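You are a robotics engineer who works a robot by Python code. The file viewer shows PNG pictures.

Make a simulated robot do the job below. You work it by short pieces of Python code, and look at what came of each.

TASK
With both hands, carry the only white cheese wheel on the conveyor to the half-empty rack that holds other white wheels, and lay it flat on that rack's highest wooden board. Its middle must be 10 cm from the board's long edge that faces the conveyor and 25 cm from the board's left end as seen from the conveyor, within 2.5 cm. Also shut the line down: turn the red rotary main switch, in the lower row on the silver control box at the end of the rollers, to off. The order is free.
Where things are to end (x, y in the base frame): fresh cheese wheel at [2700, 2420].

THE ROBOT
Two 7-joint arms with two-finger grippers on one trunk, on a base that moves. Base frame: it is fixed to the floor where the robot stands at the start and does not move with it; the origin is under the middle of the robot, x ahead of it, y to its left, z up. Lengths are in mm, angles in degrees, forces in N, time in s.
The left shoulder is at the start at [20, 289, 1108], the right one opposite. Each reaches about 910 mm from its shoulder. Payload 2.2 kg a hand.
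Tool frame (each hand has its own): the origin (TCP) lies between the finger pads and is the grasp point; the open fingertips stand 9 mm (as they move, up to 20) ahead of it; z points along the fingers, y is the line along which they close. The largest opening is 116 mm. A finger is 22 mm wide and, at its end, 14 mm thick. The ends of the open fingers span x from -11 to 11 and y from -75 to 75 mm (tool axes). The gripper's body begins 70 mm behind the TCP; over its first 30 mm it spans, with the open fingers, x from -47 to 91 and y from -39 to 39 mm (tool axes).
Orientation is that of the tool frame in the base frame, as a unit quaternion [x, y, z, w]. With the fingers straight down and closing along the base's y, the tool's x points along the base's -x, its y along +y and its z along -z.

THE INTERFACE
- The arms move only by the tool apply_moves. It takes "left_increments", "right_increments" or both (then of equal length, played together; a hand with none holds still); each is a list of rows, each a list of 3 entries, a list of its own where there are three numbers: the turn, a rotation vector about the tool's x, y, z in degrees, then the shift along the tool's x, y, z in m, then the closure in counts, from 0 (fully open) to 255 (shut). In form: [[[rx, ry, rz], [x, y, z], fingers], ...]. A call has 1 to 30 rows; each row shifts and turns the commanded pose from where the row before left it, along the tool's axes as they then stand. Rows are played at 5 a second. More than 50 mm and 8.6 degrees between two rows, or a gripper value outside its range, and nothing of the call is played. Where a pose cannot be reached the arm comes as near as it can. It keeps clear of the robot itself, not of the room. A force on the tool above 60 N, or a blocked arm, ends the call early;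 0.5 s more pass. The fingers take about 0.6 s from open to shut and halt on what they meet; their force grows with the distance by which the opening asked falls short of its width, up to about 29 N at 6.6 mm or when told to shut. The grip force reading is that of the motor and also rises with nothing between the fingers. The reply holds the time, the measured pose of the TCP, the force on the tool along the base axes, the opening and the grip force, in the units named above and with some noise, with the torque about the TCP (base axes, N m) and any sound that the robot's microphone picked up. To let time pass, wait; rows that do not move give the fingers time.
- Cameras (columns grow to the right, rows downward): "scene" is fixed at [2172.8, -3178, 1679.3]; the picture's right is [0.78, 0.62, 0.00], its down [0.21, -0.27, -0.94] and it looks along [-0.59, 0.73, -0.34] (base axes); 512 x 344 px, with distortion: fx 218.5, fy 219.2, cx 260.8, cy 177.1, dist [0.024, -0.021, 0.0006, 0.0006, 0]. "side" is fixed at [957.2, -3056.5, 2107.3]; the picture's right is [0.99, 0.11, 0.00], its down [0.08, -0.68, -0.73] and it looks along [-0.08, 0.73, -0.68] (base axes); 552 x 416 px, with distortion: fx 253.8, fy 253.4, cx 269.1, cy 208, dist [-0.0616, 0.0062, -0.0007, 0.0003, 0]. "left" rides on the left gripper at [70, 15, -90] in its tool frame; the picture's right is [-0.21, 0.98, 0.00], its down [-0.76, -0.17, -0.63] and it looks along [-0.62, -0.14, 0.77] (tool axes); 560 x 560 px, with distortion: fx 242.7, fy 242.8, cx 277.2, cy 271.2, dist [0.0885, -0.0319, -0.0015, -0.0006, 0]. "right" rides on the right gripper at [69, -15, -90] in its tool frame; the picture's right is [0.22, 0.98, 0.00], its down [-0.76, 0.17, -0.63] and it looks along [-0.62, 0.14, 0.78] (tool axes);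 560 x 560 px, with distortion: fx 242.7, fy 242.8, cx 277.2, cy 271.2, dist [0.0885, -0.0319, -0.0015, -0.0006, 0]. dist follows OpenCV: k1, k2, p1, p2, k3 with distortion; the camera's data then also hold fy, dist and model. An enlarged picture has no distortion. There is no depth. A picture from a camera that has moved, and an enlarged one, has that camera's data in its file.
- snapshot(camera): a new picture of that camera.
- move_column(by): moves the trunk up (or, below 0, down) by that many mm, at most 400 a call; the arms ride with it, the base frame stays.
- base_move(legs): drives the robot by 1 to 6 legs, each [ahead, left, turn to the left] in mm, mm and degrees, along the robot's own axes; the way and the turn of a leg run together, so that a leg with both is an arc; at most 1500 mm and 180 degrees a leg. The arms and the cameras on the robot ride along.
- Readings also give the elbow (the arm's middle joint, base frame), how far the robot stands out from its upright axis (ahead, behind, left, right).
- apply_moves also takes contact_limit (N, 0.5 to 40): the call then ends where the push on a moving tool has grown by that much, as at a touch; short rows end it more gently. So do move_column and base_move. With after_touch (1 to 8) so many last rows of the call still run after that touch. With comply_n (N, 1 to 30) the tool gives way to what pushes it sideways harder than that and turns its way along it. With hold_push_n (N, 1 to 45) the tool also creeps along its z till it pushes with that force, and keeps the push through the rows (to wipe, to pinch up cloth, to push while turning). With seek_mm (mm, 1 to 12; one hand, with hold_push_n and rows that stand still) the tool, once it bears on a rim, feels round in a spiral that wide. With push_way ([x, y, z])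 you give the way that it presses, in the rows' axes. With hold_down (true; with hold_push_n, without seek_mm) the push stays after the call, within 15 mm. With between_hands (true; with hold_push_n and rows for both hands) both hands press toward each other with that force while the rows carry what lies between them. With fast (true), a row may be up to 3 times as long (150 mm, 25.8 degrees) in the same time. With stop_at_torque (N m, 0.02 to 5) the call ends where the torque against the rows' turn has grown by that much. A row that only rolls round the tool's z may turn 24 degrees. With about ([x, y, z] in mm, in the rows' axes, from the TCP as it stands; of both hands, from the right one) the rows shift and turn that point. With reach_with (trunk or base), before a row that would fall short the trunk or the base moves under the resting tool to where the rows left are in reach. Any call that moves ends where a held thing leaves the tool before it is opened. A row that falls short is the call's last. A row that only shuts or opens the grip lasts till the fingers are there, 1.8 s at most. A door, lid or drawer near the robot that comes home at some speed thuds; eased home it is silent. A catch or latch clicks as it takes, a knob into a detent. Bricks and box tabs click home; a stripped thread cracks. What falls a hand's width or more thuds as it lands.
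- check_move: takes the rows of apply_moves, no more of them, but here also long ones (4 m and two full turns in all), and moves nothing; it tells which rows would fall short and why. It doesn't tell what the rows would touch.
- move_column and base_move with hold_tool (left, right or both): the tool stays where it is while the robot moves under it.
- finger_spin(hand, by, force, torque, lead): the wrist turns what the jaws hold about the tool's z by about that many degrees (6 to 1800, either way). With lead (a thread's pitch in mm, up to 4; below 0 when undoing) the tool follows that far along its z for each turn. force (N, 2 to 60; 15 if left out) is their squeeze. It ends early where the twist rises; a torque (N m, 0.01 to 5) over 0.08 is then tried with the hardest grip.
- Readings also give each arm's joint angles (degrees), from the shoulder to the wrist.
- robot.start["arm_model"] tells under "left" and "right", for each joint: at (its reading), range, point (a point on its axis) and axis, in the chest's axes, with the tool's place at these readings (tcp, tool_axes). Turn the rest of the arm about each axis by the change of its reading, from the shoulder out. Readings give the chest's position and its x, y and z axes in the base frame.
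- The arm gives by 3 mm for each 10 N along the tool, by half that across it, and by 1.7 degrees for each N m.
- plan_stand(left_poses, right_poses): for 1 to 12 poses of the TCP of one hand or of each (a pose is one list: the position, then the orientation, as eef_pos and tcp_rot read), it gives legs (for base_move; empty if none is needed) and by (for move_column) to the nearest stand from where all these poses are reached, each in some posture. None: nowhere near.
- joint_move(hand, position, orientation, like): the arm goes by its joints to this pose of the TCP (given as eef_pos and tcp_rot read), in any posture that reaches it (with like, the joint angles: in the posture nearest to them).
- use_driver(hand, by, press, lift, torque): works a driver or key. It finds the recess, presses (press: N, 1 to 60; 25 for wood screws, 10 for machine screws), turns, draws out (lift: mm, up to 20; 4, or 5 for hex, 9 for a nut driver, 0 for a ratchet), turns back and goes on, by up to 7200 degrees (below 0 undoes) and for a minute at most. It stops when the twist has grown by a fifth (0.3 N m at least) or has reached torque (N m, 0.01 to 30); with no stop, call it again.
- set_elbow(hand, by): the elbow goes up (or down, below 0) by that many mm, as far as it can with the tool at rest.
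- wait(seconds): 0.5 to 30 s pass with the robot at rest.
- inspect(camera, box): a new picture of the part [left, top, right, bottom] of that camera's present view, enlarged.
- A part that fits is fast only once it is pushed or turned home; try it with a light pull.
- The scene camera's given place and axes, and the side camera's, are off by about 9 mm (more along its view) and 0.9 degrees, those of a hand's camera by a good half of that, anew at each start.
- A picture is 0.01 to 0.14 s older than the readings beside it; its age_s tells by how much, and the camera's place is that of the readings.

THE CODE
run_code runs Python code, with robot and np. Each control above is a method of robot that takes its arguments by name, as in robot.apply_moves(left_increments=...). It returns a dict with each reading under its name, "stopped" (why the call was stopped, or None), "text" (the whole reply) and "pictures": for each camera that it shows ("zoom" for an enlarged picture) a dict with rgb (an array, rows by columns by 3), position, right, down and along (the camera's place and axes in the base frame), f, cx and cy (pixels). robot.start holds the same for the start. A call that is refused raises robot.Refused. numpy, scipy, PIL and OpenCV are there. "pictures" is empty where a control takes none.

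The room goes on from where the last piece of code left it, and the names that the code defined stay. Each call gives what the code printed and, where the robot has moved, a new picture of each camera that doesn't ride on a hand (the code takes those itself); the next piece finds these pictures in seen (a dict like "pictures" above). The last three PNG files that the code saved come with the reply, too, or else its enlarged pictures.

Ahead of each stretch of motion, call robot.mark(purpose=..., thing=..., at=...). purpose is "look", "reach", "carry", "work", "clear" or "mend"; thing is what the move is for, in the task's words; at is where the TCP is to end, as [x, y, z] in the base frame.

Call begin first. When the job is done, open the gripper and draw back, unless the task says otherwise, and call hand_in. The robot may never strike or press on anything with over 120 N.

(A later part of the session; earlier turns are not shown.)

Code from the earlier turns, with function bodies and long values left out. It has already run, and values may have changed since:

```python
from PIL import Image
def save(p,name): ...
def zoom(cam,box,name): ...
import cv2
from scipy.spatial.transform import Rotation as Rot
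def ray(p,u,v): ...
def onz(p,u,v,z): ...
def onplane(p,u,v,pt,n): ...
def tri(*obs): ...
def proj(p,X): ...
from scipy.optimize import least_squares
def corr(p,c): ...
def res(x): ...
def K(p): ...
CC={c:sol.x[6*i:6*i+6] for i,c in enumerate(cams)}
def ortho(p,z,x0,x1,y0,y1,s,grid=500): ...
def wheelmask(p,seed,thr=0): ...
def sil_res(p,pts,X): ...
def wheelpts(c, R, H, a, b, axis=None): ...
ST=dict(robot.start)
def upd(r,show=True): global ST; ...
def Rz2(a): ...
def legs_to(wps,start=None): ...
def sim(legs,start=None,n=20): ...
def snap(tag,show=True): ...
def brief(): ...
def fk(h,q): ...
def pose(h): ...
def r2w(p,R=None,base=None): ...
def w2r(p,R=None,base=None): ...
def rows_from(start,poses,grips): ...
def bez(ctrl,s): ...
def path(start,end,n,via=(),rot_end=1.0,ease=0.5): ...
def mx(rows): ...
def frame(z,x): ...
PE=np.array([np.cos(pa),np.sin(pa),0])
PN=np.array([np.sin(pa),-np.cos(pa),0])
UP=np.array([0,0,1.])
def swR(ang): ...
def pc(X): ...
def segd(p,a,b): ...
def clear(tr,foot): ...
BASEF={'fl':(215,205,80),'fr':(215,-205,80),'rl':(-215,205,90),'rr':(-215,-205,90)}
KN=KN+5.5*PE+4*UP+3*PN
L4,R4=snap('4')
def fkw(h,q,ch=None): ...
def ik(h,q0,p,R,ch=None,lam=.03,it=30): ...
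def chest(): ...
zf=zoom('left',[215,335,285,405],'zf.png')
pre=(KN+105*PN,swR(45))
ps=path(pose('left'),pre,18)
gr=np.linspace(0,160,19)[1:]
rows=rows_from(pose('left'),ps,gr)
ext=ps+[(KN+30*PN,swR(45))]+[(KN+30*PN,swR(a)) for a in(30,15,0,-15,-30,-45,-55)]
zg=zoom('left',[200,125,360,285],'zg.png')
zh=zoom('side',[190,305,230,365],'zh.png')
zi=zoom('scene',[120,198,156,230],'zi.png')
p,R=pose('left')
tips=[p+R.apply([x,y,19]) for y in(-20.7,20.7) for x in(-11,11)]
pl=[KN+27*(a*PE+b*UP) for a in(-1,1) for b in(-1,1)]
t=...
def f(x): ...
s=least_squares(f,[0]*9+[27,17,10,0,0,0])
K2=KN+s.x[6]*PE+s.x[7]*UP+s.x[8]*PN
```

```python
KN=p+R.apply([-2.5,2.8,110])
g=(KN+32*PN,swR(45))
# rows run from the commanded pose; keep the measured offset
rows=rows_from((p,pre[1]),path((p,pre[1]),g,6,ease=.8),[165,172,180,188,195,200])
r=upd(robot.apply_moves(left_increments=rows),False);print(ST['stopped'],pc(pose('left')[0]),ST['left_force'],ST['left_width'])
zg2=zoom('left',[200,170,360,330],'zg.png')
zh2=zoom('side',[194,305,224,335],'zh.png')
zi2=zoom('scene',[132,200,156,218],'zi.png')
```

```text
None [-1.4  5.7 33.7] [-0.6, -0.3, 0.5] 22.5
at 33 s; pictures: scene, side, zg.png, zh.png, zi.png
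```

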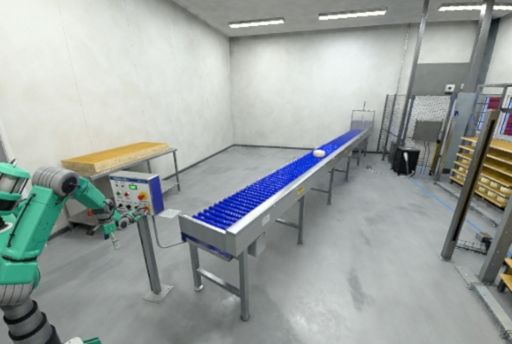

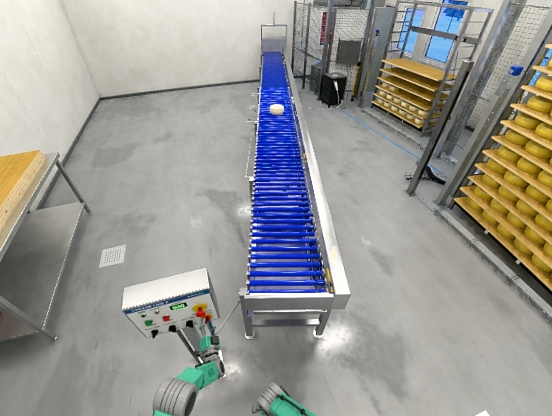

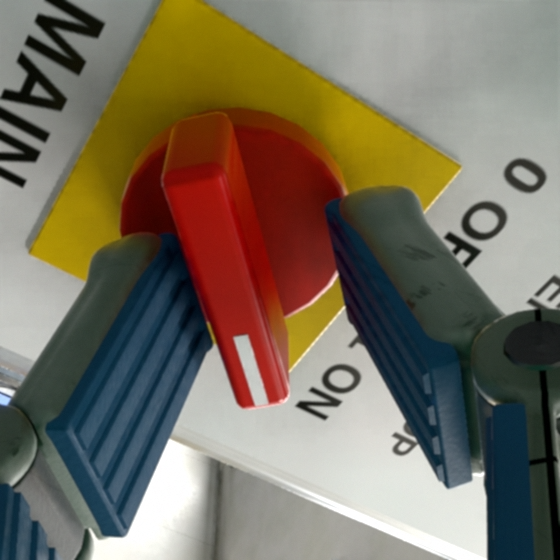

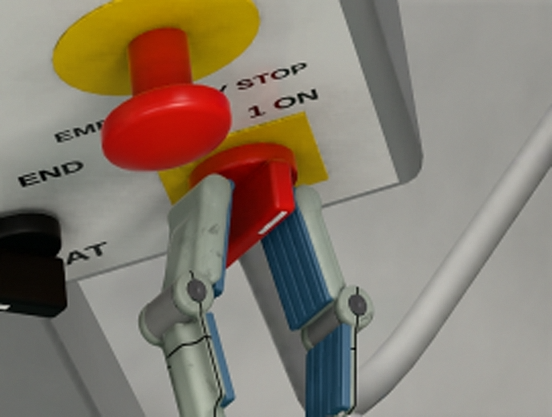

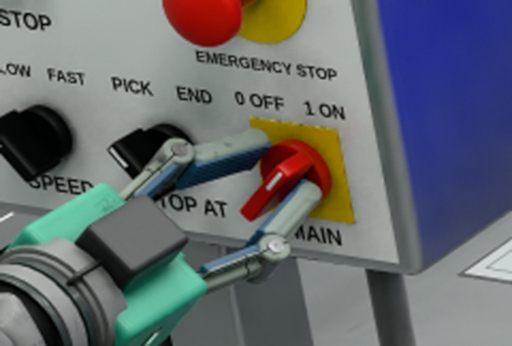

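```python
cL=s.x[:6].copy();p,R=pose('left')
print(np.degrees((swR(45).inv()*R).as_rotvec()),ST['chest position'],ST['left_joint angles'])
a=onplane(corr(zg2,cL),30,253,KN,PN);b=onplane(corr(zg2,cL),462,166,KN,PN);print(np.linalg.norm(a-b)/2**.5,pc((a+b)/2),R.inv().apply((a+b)/2-p),R.inv().apply(KN-p))
for uv in[(196,167),(264,404)]: print(R.inv().apply(onplane(corr(zg2,cL),*uv,KN+27.5*PN,PN)-p))
print(proj(corr(zg2,cL),[p+R.apply([10.4,y,18]) for y in(-11.25,11.25)]))
```

```text
[-0.1  0.2 -0.1] [904.4, -3296.1, 1108.4] [112.0, -8.3, 4.2, 88.8, 32.7, 71.0, -57.7]
52.14763528615315 [-1.3  1.2 -0. ] [ 3.1 -3.2 33.7] [ 3.  -5.  33.7]
[25.5 -1.8  6.3]
[-15.4  -2.8   6.2]
[[169.  233.4]
 [318.8 203.6]]
at 33 s; pictures: none, as the robot has not moved
```

```python
Z=[0,0,0]
r=upd(robot.apply_moves(left_increments=[[Z,[.003,-.003,.0015],200],[Z,Z,255]]),False)
print(ST['stopped'],pc(pose('left')[0]),ST['left_force'],ST['left_wrist_torque'],ST['left_width'],ST['left_grip_force'])
if not r['stopped'] and np.linalg.norm(ST['left_force'])<12 and ST['left_width']>3:
    robot.mark(purpose='work',thing='red rotary main switch',at=pose('left')[0].tolist())
    r=upd(robot.apply_moves(left_increments=[[[0,0,-a],Z,255] for a in(8,12,14,14,14,12,9,7)],stop_at_torque=0.8))
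zg2=zoom('left',[180,150,380,350],'zg.png')
zh2=zoom('side',[194,305,224,335],'zh.png')
zi2=zoom('scene',[132,200,156,218],'zi.png')
```

```text
None [-0.7 -0.2 32.6] [2.0, 0.3, 0.5] [-0.06, -0.03, 0.08] 8.6 28.7
t: 36.6
left_eef_pos: [597.0, -2591.2, 907.2]
left_tcp_rot: [0.694, -0.134, -0.397, -0.586]
left_force: [1.1, -5.0, -1.0]
left_wrist_torque: [0.03, 0.1, 0.06]
left_width: 8.6
left_grip_force: 29.0
left_joint angles: [105.0, 12.7, 29.0, 88.1, 14.7, 80.6, 10.2]
left_elbow: [538.7, -2939.6, 1176.7]
right_eef_pos: [937.5, -2901.5, 965.7]
right_tcp_rot: [0.721, -0.693, 0.0, -0.001]
right_force: [0.4, 0.1, 0.4]
right_wrist_torque: [0.01, 0.01, -0.02]
right_width: 114.3
right_grip_force: 0.0
right_joint angles: [148.6, -5.3, 37.4, 111.0, -22.2, -42.6, 51.8]
right_elbow: [1131.4, -3063.4, 1403.1]
left joints allow a turn about the tool's z of: [150.0, -240.0]
trunk travel left (down, up): [-252.0, 238.0]
robot x, y, heading: [902.6, -3300.1, 91.9]
stands out: [747.0, 312.0, 431.0, 350.0]
chest position: [903.3, -3296.5, 1107.0]
chest axes: [[-0.0373, 0.9993, -0.0041], [-0.9993, -0.0373, -0.0013], [-0.0015, 0.0041, 1.0]]
heard: click
at 37 s; pictures: scene, side, zg.png, zh.png, zi.png
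```

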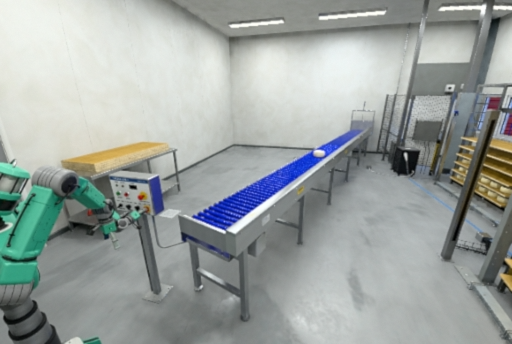

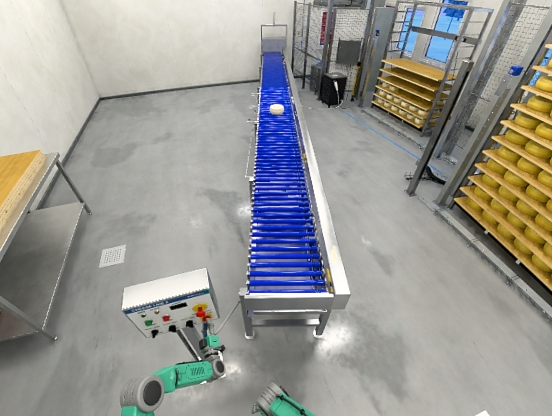

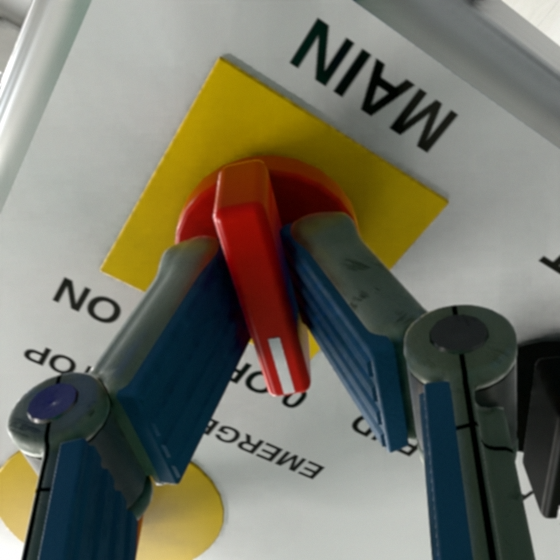

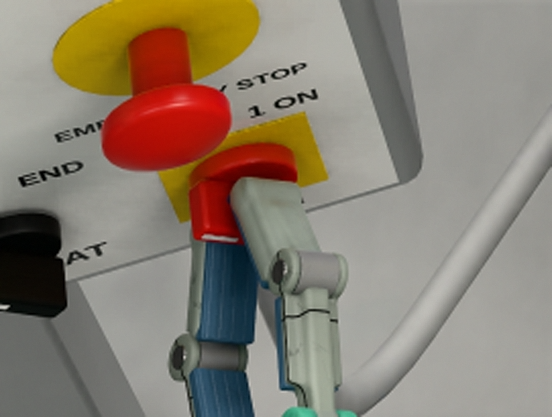

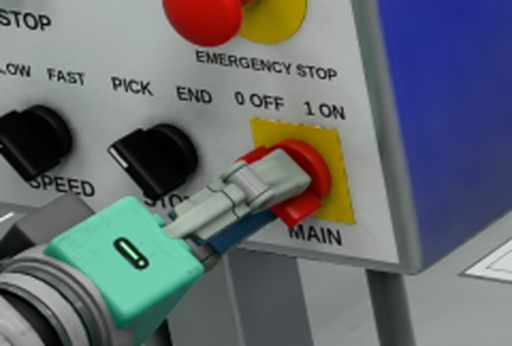

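```python
TH,PH,OPEN=22.,18.,76.
def holdR(h,th=TH,ph=PH):
    sg=1 if h=='left' else -1;t,f_=np.radians([th,ph])
    return frame([np.sin(f_)*np.cos(t),-sg*np.sin(t),-np.cos(f_)*np.cos(t)],[-np.sin(f_)*np.sin(t),-sg*np.cos(t),np.cos(f_)*np.sin(t)])
def hold(h,W,yaw,gap=0,dz=0):
    sg=1 if h=='left' else -1;R=holdR(h);Y=Rot.from_euler('z',yaw,degrees=True)
    c=np.array([0,sg*(np.sqrt(91**2-(OPEN/2)**2)+gap),dz])
    return np.array(W)+Y.apply(c-R.apply([10.4,0,14])),Y*R
print('front wheels',w2r(tri((L4,197,57),(R4,368,66))[0]),w2r(onz(L4,197,58,50)),w2r(onz(R4,368,67,50)),w2r(onz(R4,240,28,50)),w2r(onz(L4,92,90,50)))
hd=ST['robot x, y, heading'][2]
p,R=pose('left');TL=r2w([520,175,1010],holdR('left'))
a=(p+55*PN,R)
ps=[(p,R),(p+8*PN,R),(p+28*PN,R),a]+path(a,TL,14,via=[a[0]+70*PN],ease=.3)
gr=[195,195,195,190]+list(np.linspace(190,88,15)[1:])
rows=rows_from((p,R),ps,gr);print(mx(rows))
q=np.array(ST['left_joint angles'])
for pp in ps: q=ik('left',q,*pp)
print(q)
for D,yw,zz in((680,0,817),(700,15,817),(700,15,880),(720,15,800),(730,10,800)):
    W=r2w([D,0,zz])
    pl_=ps+[hold('left',W,hd+yw,30,120),hold('left',W,hd+yw,-6)]
    pr_=[pose('right')]*len(ps)+[hold('right',W,hd+yw,30,120),hold('right',W,hd+yw,-6)]
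    print(D,yw,zz,robot.check_move(left_increments=rows_from((p,R),pl_,88),right_increments=rows_from(pose('right'),pr_,88))['text'])
```

```text
front wheels [279.6 193.9 108.5] [281.3 179.   50. ] [275.4 210.9  50. ] [ 277.7 -183.7   50. ] [ 288.5 -212.8   50. ]
(np.float64(7.561784193774146), np.float64(26.999999999999847))
[126.6  42.4  56.9 110.4 110.   47.5 -35. ]
680 0 817 every row is in reach
700 15 817 every row is in reach
700 15 880 every row is in reach
720 15 800 every row is in reach
730 10 800 every row is in reach
at 37 s; pictures: scene, side
```

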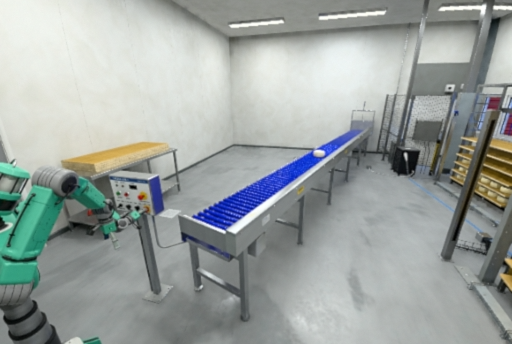

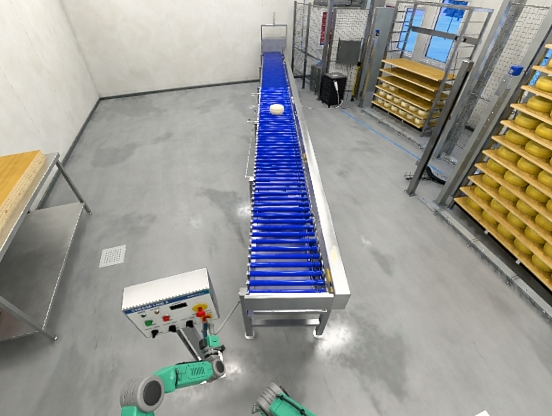

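```python
rows[0]=[Z,Z,195]
robot.mark(purpose='clear',thing='red rotary main switch',at=TL[0].tolist())
r=upd(robot.apply_moves(left_increments=rows),False);brief();print(w2r(ST['left_elbow']),'heard' in r['text'])
zi2=zoom('scene',[112,175,162,220],'zi.png')
L6,R6=snap('6')
```

```text
stopped None
t 41.9
robot x, y, heading [902.6, -3300.1, 91.9]
left_eef_pos [710.8, -2786.5, 1009.7]
left_tcp_rot [0.97, -0.01, 0.188, -0.155]
left_force [-0.4, 0.3, 0.1]
left_wrist_torque [-0.01, -0.02, -0.01]
left_width 74.3
left_joint angles [126.3, 42.6, 58.2, 110.9, 109.4, 48.3, -33.5]
right_eef_pos [937.7, -2901.0, 965.5]
right_tcp_rot [0.721, -0.693, 0.0, -0.001]
right_force [-1.1, 0.3, 0.3]
right_wrist_torque [0.0, -0.02, -0.01]
right_width 114.3
right_joint angles [148.6, -5.1, 37.4, 110.9, -22.3, -42.7, 51.7]
stands out [576.0, 312.0, 597.0, 349.0]
chest position [902.3, -3297.2, 1106.5]
[ 255.6  514.7 1260.4] False
at 42 s; pictures: scene, side, zi.png, L6.png, R6.png
```

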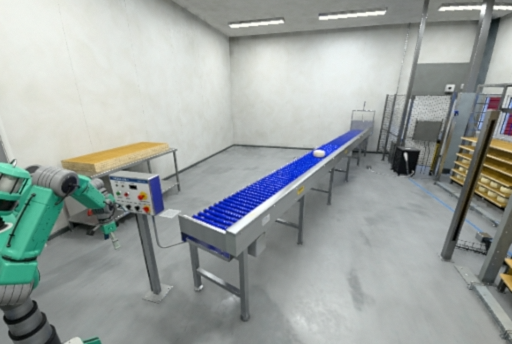

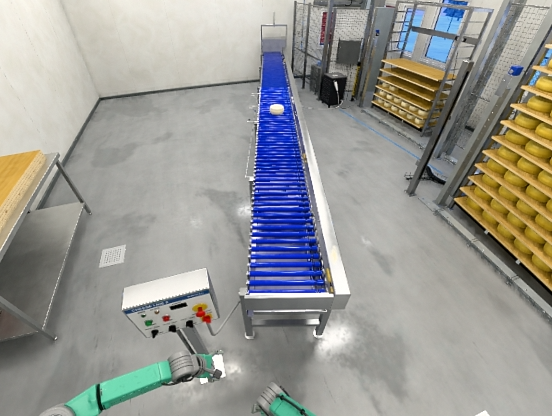

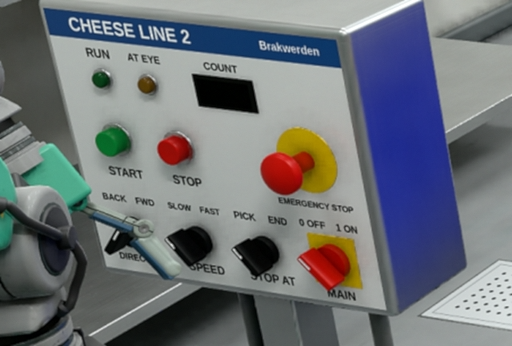

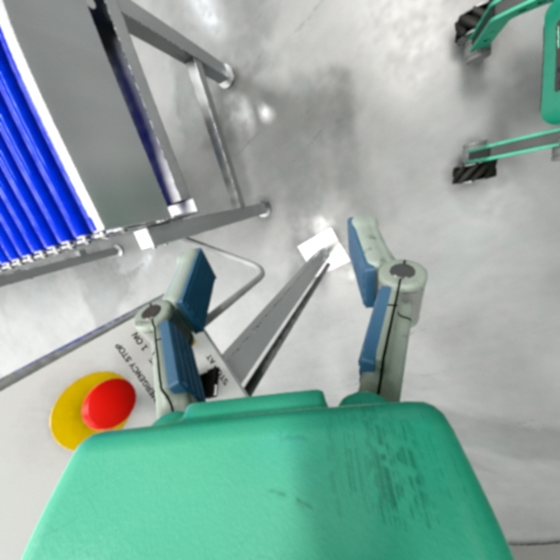

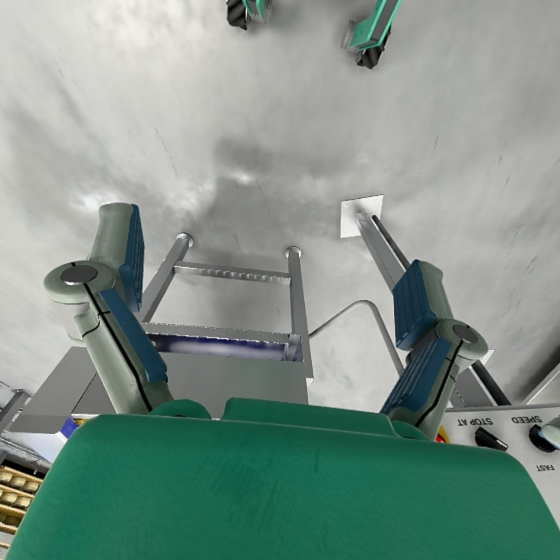

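```python
lg=legs_to([(1870,-2520,95),(1740,-1050,98)]);print(lg,clear(sim(lg),BASEF))
robot.mark(purpose='reach',thing='white cheese wheel',at=[680,230,820])
r=upd(robot.base_move(legs=lg),False);print(ST['stopped'],ST['robot x, y, heading'])
L7,R7=snap('7',False)
if not r['stopped']:
    lg=legs_to([(1365,125,171)]);c=clear(sim(lg),BASEF);print(lg,c,clear(sim(lg),{'chest':(0,0,220)}))
    if min(v[0] for v in c.values())>0:
        r=upd(robot.base_move(legs=lg),False);brief()
L8,R8=snap('8')
```

```text
[[720.6, -1012.7, 3.1], [1475.4, -37.2, 3.0]] {'box': (344, 'fl', [1148.0, -3110.0, 93.0]), 'conv': (119, 'fl', [1632.0, -2720.0, 94.0]), 'white': (148, 'rr', [1870.0, -2520.0, 95.0])}
None [1715.6, -1002.7, 98.8]
[[1118.8, -585.7, 72.2]] {'conv': (11, 'fl', [1365.0, 125.0, 171.0]), 'post': (373, 'rr', [1724.0, -382.0, 135.0]), 'rail2': (373, 'rr', [1724.0, -382.0, 135.0])} {'conv': (133, 'chest', [1365.0, 125.0, 171.0])}
stopped None
t 61.6
robot x, y, heading [1372.6, 131.9, 170.9]
left_eef_pos [830.6, 47.4, 1010.3]
left_tcp_rot [0.756, 0.607, 0.047, -0.24]
left_force [0.5, -0.6, -1.2]
left_wrist_torque [-0.03, 0.0, 0.01]
left_width 74.3
left_joint angles [126.3, 42.8, 58.2, 111.1, 109.3, 48.3, -33.6]
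right_eef_pos [987.9, 247.2, 964.9]
right_tcp_rot [0.997, -0.079, 0.001, -0.001]
right_force [-0.3, 0.2, -0.5]
right_wrist_torque [-0.04, -0.03, -0.01]
right_width 114.3
right_joint angles [148.6, -5.2, 37.4, 110.8, -22.2, -42.8, 51.7]
stands out [576.0, 312.0, 597.0, 350.0]
chest position [1366.8, 138.1, 1106.2]
at 62 s; pictures: scene, side, L8.png, R8.png
```

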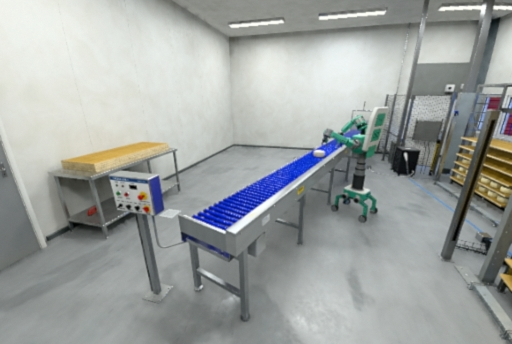

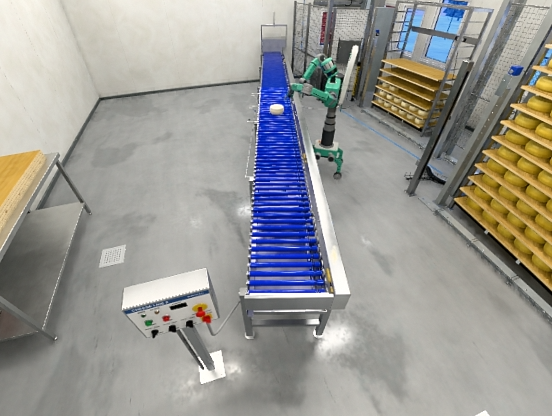

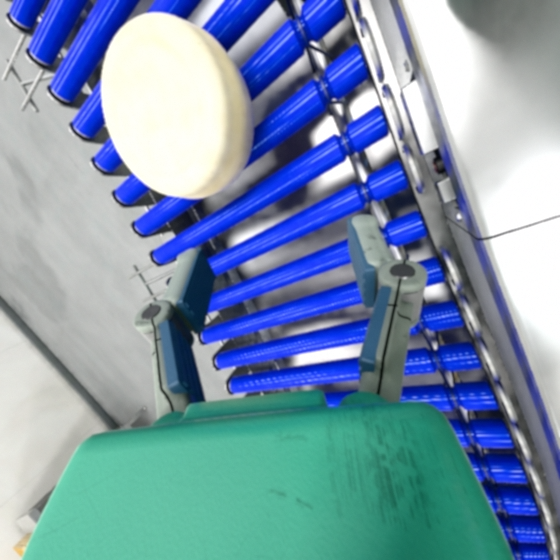

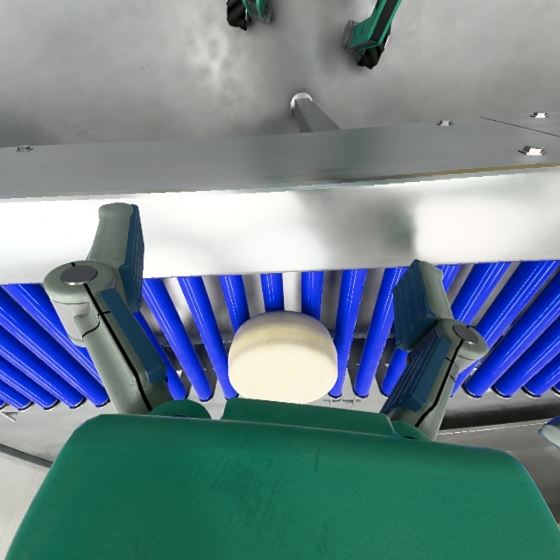

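```python
def zoom(cam,box,name=None):
    p=robot.inspect(camera=cam,box=[int(b) for b in box])['pictures']['zoom'];p['cam']=cam
    if name: save(p,name)
    return p
wl=zoom('left',[70,0,285,215]);wr=zoom('right',[215,290,350,425])
def grab(p,X,sc=(.8,1.2)):
    uv=proj(p,X);c=(uv.min(0)+uv.max(0))/2;m=np.zeros(p['rgb'].shape[:2],'u1')
    for s_,v in((sc[1],2),(1.0,3),(sc[0],1)): cv2.fillConvexPoly(m,cv2.convexHull((c+(uv-c)*s_).astype('i4')),v)
    cv2.grabCut(np.ascontiguousarray(p['rgb']),m,None,np.zeros((1,65)),np.zeros((1,65)),5,cv2.GC_INIT_WITH_MASK)
    m=cv2.morphologyEx((m%2).astype('u1'),cv2.MORPH_OPEN,cv2.getStructuringElement(cv2.MORPH_ELLIPSE,(31,31)))
    return max(cv2.findContours(m,cv2.RETR_EXTERNAL,cv2.CHAIN_APPROX_NONE)[0],key=len)[:,0].astype(float)
X=wheelpts(np.array([680,230,817]),91,78,5,10)
cl=grab(wl,X);cr=grab(wr,X)
ims=[]
for p_,c in((wl,cl),(wr,cr)):
    im=p_['rgb'].copy();cv2.polylines(im,[cv2.convexHull(proj(p_,X).astype('i4'))],True,(255,0,0),1)
    for u,v in c[::8]: cv2.circle(im,(int(u),int(v)),1,(0,255,0),-1)
    ims.append(im)
Image.fromarray(np.hstack(ims)).save('w.png')
```

```text
at 62 s; pictures: w.png
```

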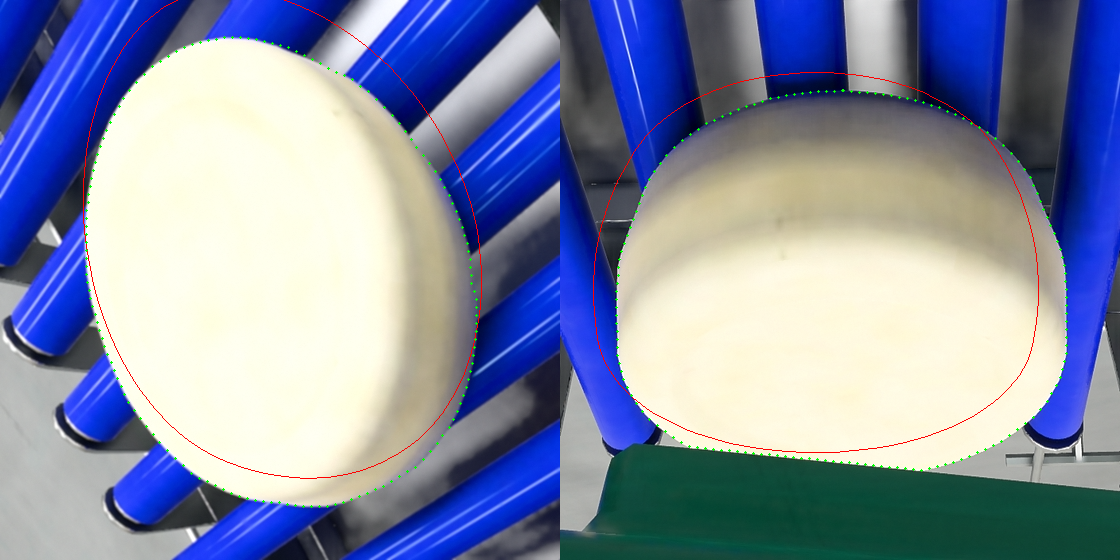

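```python
cr2=cr[~((cr[:,1]>435)&(cr[:,0]>100)&(cr[:,0]<370))]
def f(x):
    X=wheelpts(x[:3],*x[3:7]);a=x[7:13];b=x[13:19]
    return np.r_[sil_res(corr(wl,a),cl[::12],X)/2,sil_res(corr(wr,b),cr2[::12],X)/2,(a-cL)[:3]/.3,(a-cL)[3:]/2,b[:3]/.4,b[3:]/3,(x[3]-91)/.7]
s=least_squares(f,np.r_[675,218,817,91,78,5,10,cL,np.zeros(6)],loss='soft_l1');print(np.round(s.x,2).tolist(),np.std(s.fun))
W1=s.x[:3].copy();WS=s.x[3:7].copy()
fl=zoom('left',[150,150,410,410]);fr=zoom('right',[90,90,470,470])
ims=[]
for h,p_,c in(('left',fl,cL),('right',fr,np.zeros(6))):
    p,R=pose(h);w=ST[h+'_width']/2;tz=14.5 if h=='left' else 8
    im=cv2.resize(p_['rgb'],None,fx=1.5,fy=1.5,interpolation=cv2.INTER_CUBIC)
    uv=proj(corr(p_,c),[p+R.apply([x,y,tz]) for y in(-w,w) for x in(-10.4,10.4)]);print(uv*1.5)
    for u,v in uv*1.5: cv2.circle(im,(int(u),int(v)),2,(255,0,0),-1)
    ims.append(im)
Image.fromarray(np.hstack(ims)).save('w.png')
```

```text
[678.51, 223.38, 821.39, 90.9, 84.44, 4.1, 16.96, 0.56, -0.5, 0.2, 4.09, -1.24, -4.13, 0.2, -0.16, 0.11, -1.73, -0.49, 4.55] 0.5092824956220479
[[211.  427.7]
 [160.5 332.1]
 [646.1 349.8]
 [639.5 236.5]]
[[142.6 359.5]
 [133.4 273. ]
 [631.  440.8]
 [673.7 373.7]]
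at 62 s; pictures: w.png
```

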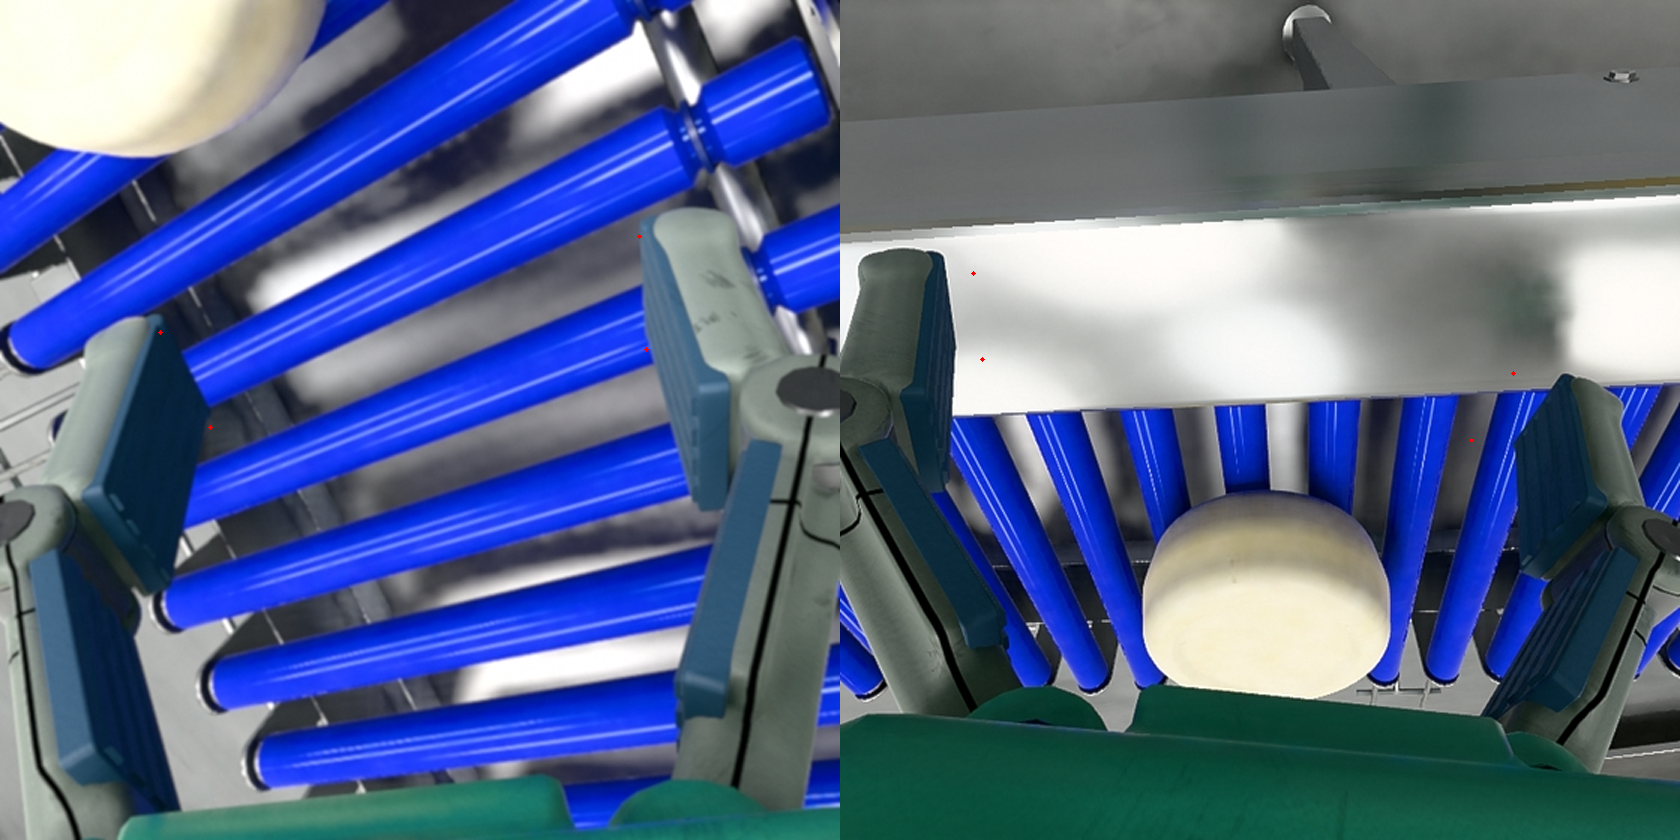

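```python
T=np.array([2700,2420,0.]);ra=np.radians(27.8);RN=np.array([np.cos(ra),np.sin(ra),0]);RL=np.array([-np.sin(ra),np.cos(ra),0])
def rc(X): X=np.array(X)-T;return np.stack([X@RN,X@RL,X@UP],-1)
p1=zoom('side',[345,75,395,120],'p1.png');p2=zoom('scene',[425,150,470,190],'p2.png');p3=zoom('side',[350,0,420,80],'p3.png')
hd=ST['robot x, y, heading'][2];print(w2r(W1))
for yw in (0,10,15):
  for h in('left','right'):
    q=np.array(ST[h+'_joint angles']);hv=hold(h,W1,hd+yw,25,75)
    for pp in path(pose(h),hv,14)+[hold(h,W1,hd+yw)]: q=ik(h,q,*pp)
    qg=q.copy();q=ik(h,q,*hold(h,W1+[0,0,80],hd+yw));pts=fkw(h,q)[0]
    print(yw,h,qg,q,'elbow',w2r(pts[3])-w2r(W1),'wrist',w2r(pts[5])-w2r(W1))
```

```text
[699.8  19.4 821.4]
0 left [ 95.1  19.5  62.4  63.9 115.3  41.9 -58.4] [102.2  20.9  64.1  66.3 117.3  48.1 -56.9] elbow [-331.1  365.3  346.3] wrist [-62.4 175.4 271.8]
0 right [109.1  -3.9  19.6  60.    4.9 -29.6  89.6] [117.7  -3.7  19.6  62.6   5.5 -35.   92. ] elbow [-342.2 -281.8  427.3] wrist [ -62.3 -175.4  271.7]
10 left [ 99.9  19.9  55.9  72.9 107.1  36.1 -36.2] [106.7  21.6  58.6  75.1 110.6  42.8 -37. ] elbow [-337.8  370.7  370.3] wrist [-91.9 161.9 271.8]
10 right [103.   -2.7  23.7  47.4   1.5 -40.6  80.4] [111.4  -2.2  23.8  50.6   1.9 -45.3  83.1] elbow [-328.5 -288.9  391.1] wrist [ -31.  -183.5  271.7]
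15 left [102.2  19.2  52.7  76.5 102.5  34.1 -24.3] [108.9  21.2  56.   78.7 106.9  41.  -26.6] elbow [-340.5  368.7  382.5] wrist [-105.6  153.3  271.8]
15 right [ 99.   -3.3  25.6  38.6   0.1 -47.6  75.8] [107.5  -2.6  25.8  42.6   0.4 -51.7  78.6] elbow [-322.5 -285.9  367.7] wrist [ -14.9 -185.5  271.7]
at 62 s; pictures: p1.png, p2.png, p3.png
```

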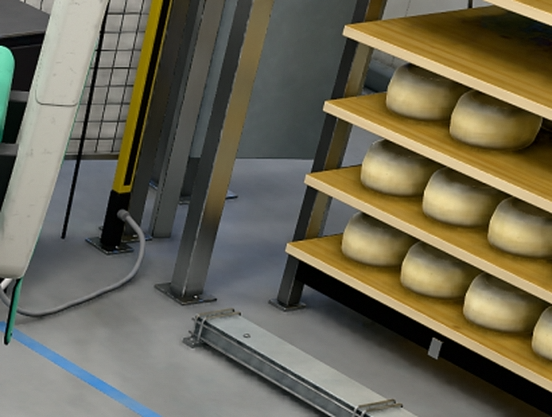

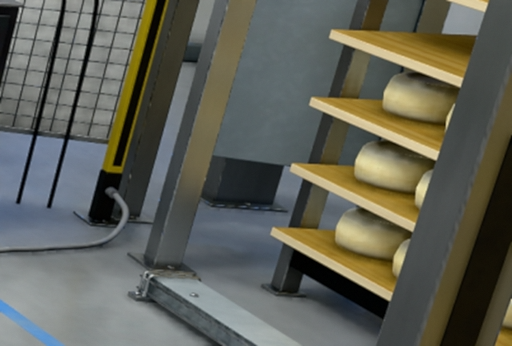

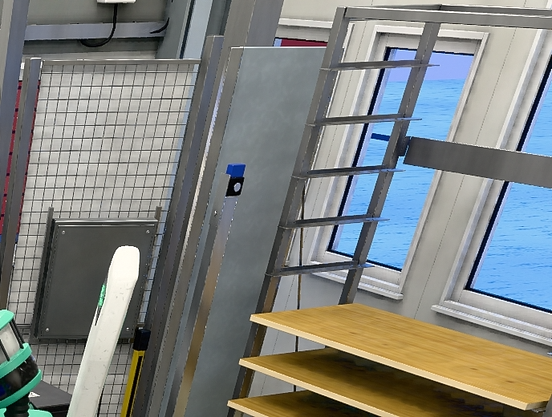

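```python
print('post',rc(onz(K(p1),183,298,8)),rc(onz(K(p1),204,295,8)),rc(onz(K(p2),155,266,8)),'leg',rc(onz(K(p1),287,307,5)),'corner',rc(onz(K(p1),287,244,140)),'rail',rc(onz(K(p1),184,344,3)))
YW=hd+10
hl=hold('left',W1,YW,28,70);hr=hold('right',W1,YW,28,70)
N=16
pl_=path(pose('left'),hl,N,via=[hl[0]+[25,-25,70]],ease=.4);pr_=path(pose('right'),hr,N,via=[hr[0]+[40,10,110]],ease=.3)
G=86
rl=rows_from(pose('left'),pl_,88);rr=rows_from(pose('right'),pr_,np.linspace(0,88,N+1)[1:]);print(mx(rl),mx(rr))
t=robot.check_move(left_increments=rows_from(pose('left'),pl_+[hold('left',W1,YW,-10)],88),right_increments=rows_from(pose('right'),pr_+[hold('right',W1,YW,-10)],88))['text'];print(t)
if 'every row' in t:
    robot.mark(purpose='reach',thing='white cheese wheel',at=hold('right',W1,YW)[0].tolist())
    r=upd(robot.apply_moves(left_increments=rl,right_increments=rr),False);brief()
    print(pose('left')[0]-hl[0],pose('right')[0]-hr[0])
    L9,R9=snap('9');zs=zoom('side',[258,85,303,119],'zs.png')
```

```text
post [-225.6  394.7    8. ] [-164.7  391.8    8. ] [-213.9  415.4    8. ] leg [-16. 258.   5.] corner [-19.5 311.9 140. ] rail [-391.1  163.9    3. ]
(np.float64(0.7444172418148659), np.float64(15.284780702130467)) (np.float64(5.796419548043857), np.float64(30.507172596261526))
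every row is in reach
stopped None
t 65.4
robot x, y, heading [1372.9, 131.7, 170.9]
left_eef_pos [684.0, 99.6, 899.5]
left_tcp_rot [0.703, 0.669, 0.022, -0.241]
left_force [-0.3, -0.1, 0.5]
left_wrist_torque [0.0, 0.03, 0.01]
left_width 74.3
left_joint angles [107.2, 24.8, 57.6, 78.3, 109.3, 41.7, -37.2]
right_eef_pos [679.2, 346.6, 899.1]
right_tcp_rot [0.711, -0.659, 0.03, 0.242]
right_force [-0.1, -0.2, 0.0]
right_wrist_torque [0.02, -0.01, -0.01]
right_width 74.1
right_joint angles [110.9, 0.8, 24.0, 51.5, 1.4, -45.2, 80.6]
stands out [774.0, 311.0, 503.0, 353.0]
chest position [1367.0, 136.2, 1106.5]
[ 0.7  1.7 -0.5] [-0.1 -2.4 -0.9]
at 65 s; pictures: scene, side, L9.png, R9.png, zs.png
```

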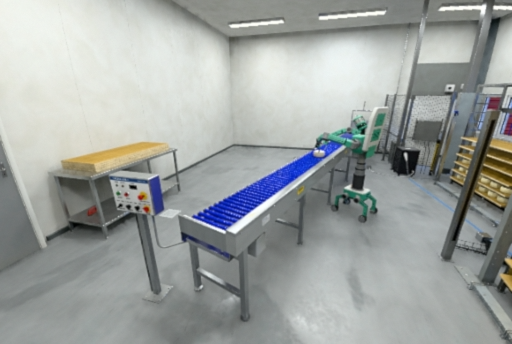

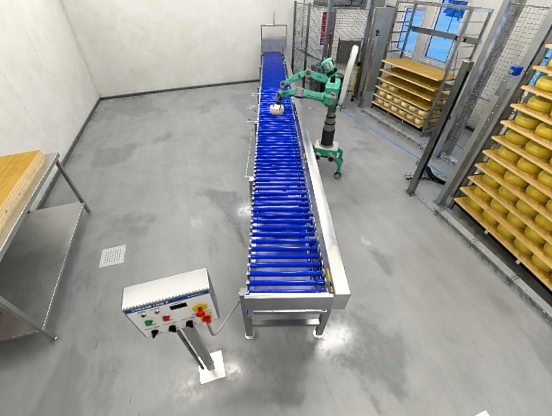

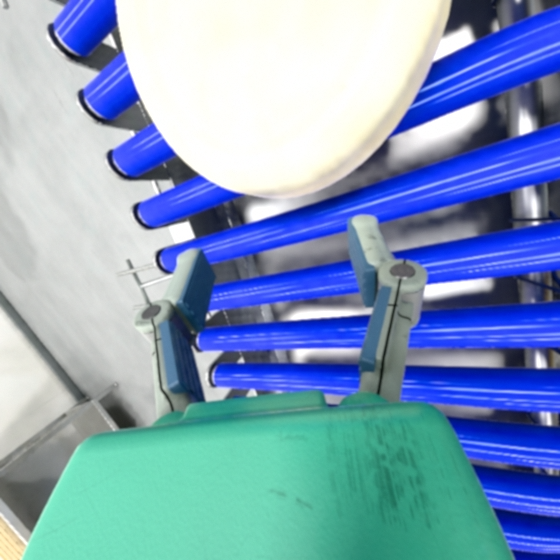

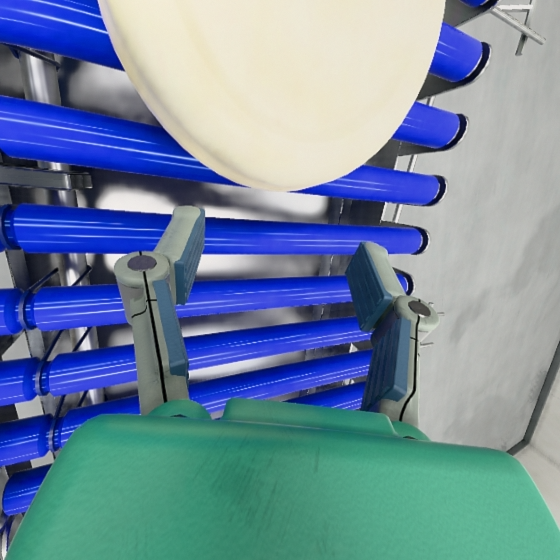

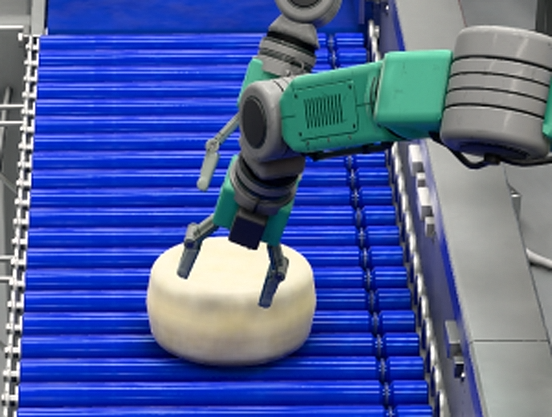

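```python
def edgepts(p,X,span=12):
    uv=proj(p,X);h=cv2.convexHull(uv.astype('f4'))[:,0].astype(float);c=h.mean(0)
    im=cv2.GaussianBlur(p['rgb'].astype('f4'),(0,0),.8);sig=im[...,0]-im[...,2]*.6;out=[]
    from scipy.ndimage import map_coordinates as mc
    for a,b in zip(h,np.roll(h,-1,0)):
        m=(a+b)/2;e=b-a
        if np.linalg.norm(e)<1.5:continue
        n=np.array([e[1],-e[0]])/np.linalg.norm(e);n*=np.sign(n@(m-c));t=np.arange(-span,span,.25);q=m+t[:,None]*n
        if q.min()<1 or q.max()>558: continue
        g=np.gradient(mc(sig,[q[:,1],q[:,0]],order=3));i=g.argmin()
        if g[i]<-5: out.append(q[i])
    return np.array(out)
def vis(p,X):
    c=X-p['position'];return X[np.hypot(c@p['right'],c@p['down'])<1.55*(c@p['along'])]
X=wheelpts(W1,*WS);cL2=s.x[7:13].copy();cR2=s.x[13:19].copy()
el=edgepts(corr(L9,cL2),vis(L9,X));er=edgepts(corr(R9,cR2),vis(R9,X));print(len(el),len(er))
def undist(p,pts):
    Km=np.array([[p['f'],0,p['cx']],[0,p['fy'],p['cy']],[0,0,1]]);u=cv2.undistortPoints(pts[:,None].astype(float),Km,p['dist'],P=Km)[:,0];q=dict(p);q.pop('dist');return q,u
uL,eL=undist(L9,el);uR,eR=undist(R9,er)
pl9,Rl9=pose('left');pr9,Rr9=pose('right')
def f(x):
    X=wheelpts(x[:3],*x[3:7]);a=x[7:13];b=x[13:19];tx,ty,tz=x[19:22]
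    tp=np.array([[tx,-ty,tz],[tx,ty,tz]])
    return np.r_[sil_res(corr(wl,a),cl[::16],X+x[22:25])/2,sil_res(corr(wr,b),cr2[::16],X+x[25:28])/2,x[22:28]/1.,sil_res(corr(uL,a),eL,X),sil_res(corr(uR,b),eR,X),(a-cL)[:3]/.3,(a-cL)[3:]/2,b[:3]/.4,b[3:]/3,(x[3]-91)/.7,
      (proj(corr(L9,a),pl9+Rl9.apply(tp))-[(201,249),(350,218)]).ravel(),(proj(corr(R9,b),pr9+Rr9.apply(tp))-[(204,208),(361,243)]).ravel(),(tx-10.4)/.7,(ty-37.5)/1.5,(tz-16)/2]
s=least_squares(f,np.r_[W1,WS,cL2,cR2,10.4,37,15,np.zeros(6)],loss='soft_l1');print(np.round(s.x,2).tolist(),np.std(s.fun),s.fun[-11:])
W2=s.x[:3].copy();WS=s.x[3:7].copy();CC['left']=s.x[7:13].copy();CC['right']=s.x[13:19].copy()
print(wheelpts(np.zeros(3),*WS)[::120][14:,[0,2]].T)
# the same, seen from the fixed cameras
zt=zoom('scene',[304,138,340,162],'zt.png')
ims=[]
for p_ in(zs,zt):
    im=cv2.resize(p_['rgb'],None,fx=1.5,fy=1.5,interpolation=cv2.INTER_CUBIC);cv2.polylines(im,[cv2.convexHull((proj(K(p_),wheelpts(W2,*WS))*1.5).astype('i4'))],True,(255,0,0),1)
    for pp,RR in((pl9,Rl9),(pr9,Rr9)):
        for u,v in proj(K(p_),pp+RR.apply([[0,-45,17],[0,45,17]]))*1.5: cv2.circle(im,(int(u),int(v)),2,(255,0,0),-1)
    ims.append(np.pad(im,((0,630-im.shape[0]),(0,0),(0,0))))
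Image.fromarray(np.hstack(ims)).save('zt.png')
```

```text
63 59
[675.53, 222.67, 821.12, 91.25, 83.89, 3.77, 16.75, 0.36, -0.46, 0.37, 0.82, -1.13, -4.37, 0.2, -0.0, 0.01, -2.23, 0.49, 4.38, 10.75, 39.02, 18.45, -0.64, 1.39, -0.4, 0.52, -0.44, -0.02] 1.7638711864755259 [ 0.1 -0.5 -0.6  0.9 -0.5  2.5  0.6 -1.3  0.5  1.   1.2]
[[91.2 91.2 90.9 90.4 89.8 88.9 87.9 86.8 85.6 84.  81.9 79.5 76.7 73.8 70.7]
 [ 0.   4.3  8.6 12.9 17.2 21.5 25.8 30.  32.8 35.4 37.7 39.5 40.8 41.7 41.9]]
at 65 s; pictures: zt.png
```

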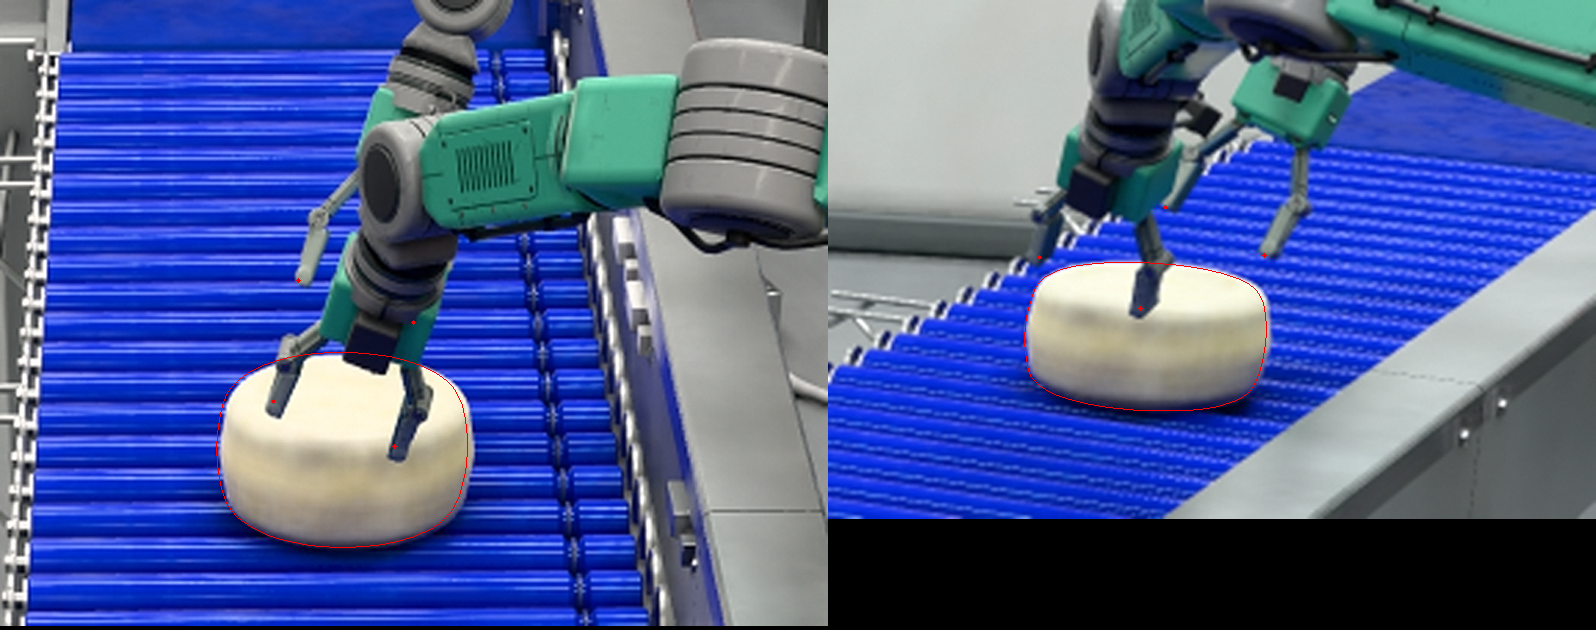

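```python
W2=np.array([676.,222.7,821.])
gl=hold('left',W2,YW,6,2);gr_=hold('right',W2,YW,6,2)
pl_=path(pose('left'),gl,7,via=[hold('left',W2,YW,24,8)[0]],ease=.7);pr_=path(pose('right'),gr_,7,via=[hold('right',W2,YW,24,8)[0]],ease=.7)
r=upd(robot.apply_moves(left_increments=rows_from(pose('left'),pl_,88),right_increments=rows_from(pose('right'),pr_,88)),False);brief()
print(pose('left')[0]-gl[0],pose('right')[0]-gr_[0])
L10,R10=snap('10');zt=zoom('scene',[304,138,340,162],'zt.png')
```

```text
stopped None
t 68.0
robot x, y, heading [1372.9, 131.6, 170.9]
left_eef_pos [680.0, 119.3, 832.4]
left_tcp_rot [0.703, 0.669, 0.022, -0.241]
left_force [0.1, 0.4, 0.0]
left_wrist_torque [-0.01, 0.01, -0.03]
left_width 74.3
left_joint angles [100.6, 20.8, 56.3, 73.6, 106.6, 36.8, -36.3]
right_eef_pos [677.8, 329.0, 833.6]
right_tcp_rot [0.713, -0.659, 0.024, 0.241]
right_force [0.0, 0.3, 0.6]
right_wrist_torque [-0.03, 0.04, 0.0]
right_width 74.1
right_joint angles [104.4, -1.6, 23.5, 49.0, 1.8, -40.5, 79.6]
stands out [771.0, 311.0, 479.0, 350.0]
chest position [1366.8, 136.2, 1106.5]
[-0.4  0.1  0.8] [0.6 2.7 2. ]
at 68 s; pictures: scene, side, L10.png, R10.png, zt.png
```

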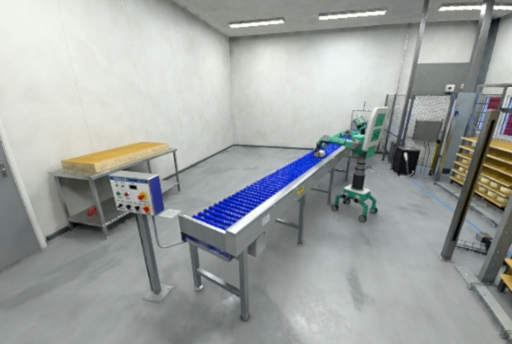

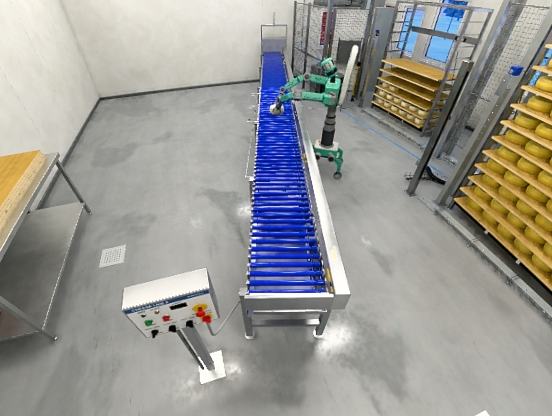

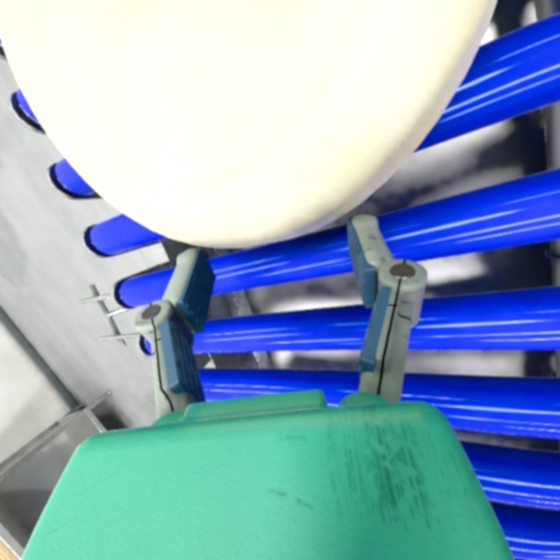

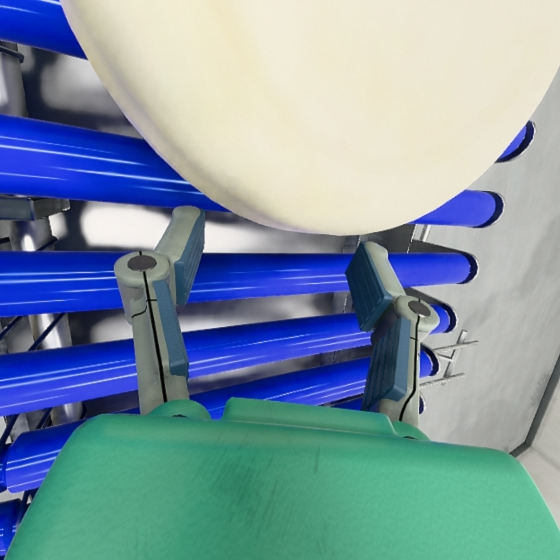

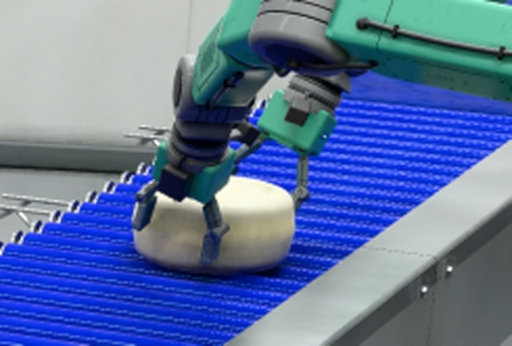

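```python
def about(W): p,R=pose('right');return R.inv().apply(np.array(W)-p).tolist()
still=[[Z,Z,88]]*6
robot.mark(purpose='reach',thing='white cheese wheel',at=hold('right',W2,YW)[0].tolist())
r=upd(robot.apply_moves(left_increments=still,right_increments=still,hold_push_n=36,between_hands=True,about=about(W2)))
L11,R11=snap('11');zt=zoom('scene',[304,138,340,162],'zt.png')
```

```text
t: 69.4
left_eef_pos: [679.0, 124.2, 832.9]
left_tcp_rot: [0.706, 0.67, 0.016, -0.228]
left_force: [5.6, -37.7, 3.9]
left_mean force: [2.86, -21.11, 2.2]
left_wrist_torque: [-0.56, -0.16, -0.67]
left_width: 76.8
left_grip_force: 5.1
left_joint angles: [100.1, 18.8, 56.7, 71.3, 107.2, 39.1, -36.8]
left_elbow: [948.4, -182.3, 1149.9]
right_eef_pos: [677.1, 320.8, 835.5]
right_tcp_rot: [0.715, -0.66, 0.014, 0.23]
right_force: [1.5, 33.4, -0.6]
right_mean force: [0.18, 19.0, -0.47]
right_wrist_torque: [0.45, -0.07, 0.16]
right_width: 74.4
right_grip_force: 1.9
right_joint angles: [104.4, -3.5, 22.1, 48.1, 1.4, -40.7, 81.2]
right_elbow: [1042.5, 449.0, 1166.9]
left joints allow a turn about the tool's z of: [130.0, -240.0]
right joints allow a turn about the tool's z of: [110.0, -280.0]
trunk travel left (down, up): [-251.0, 239.0]
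robot x, y, heading: [1373.0, 131.6, 170.9]
stands out: [771.0, 312.0, 467.0, 348.0]
chest position: [1367.7, 135.5, 1106.2]
chest axes: [[-0.9871, 0.16, -0.0046], [-0.16, -0.9871, -0.0013], [-0.0048, -0.0006, 1.0]]
at 69 s; pictures: scene, side, L11.png, R11.png, zt.png
```

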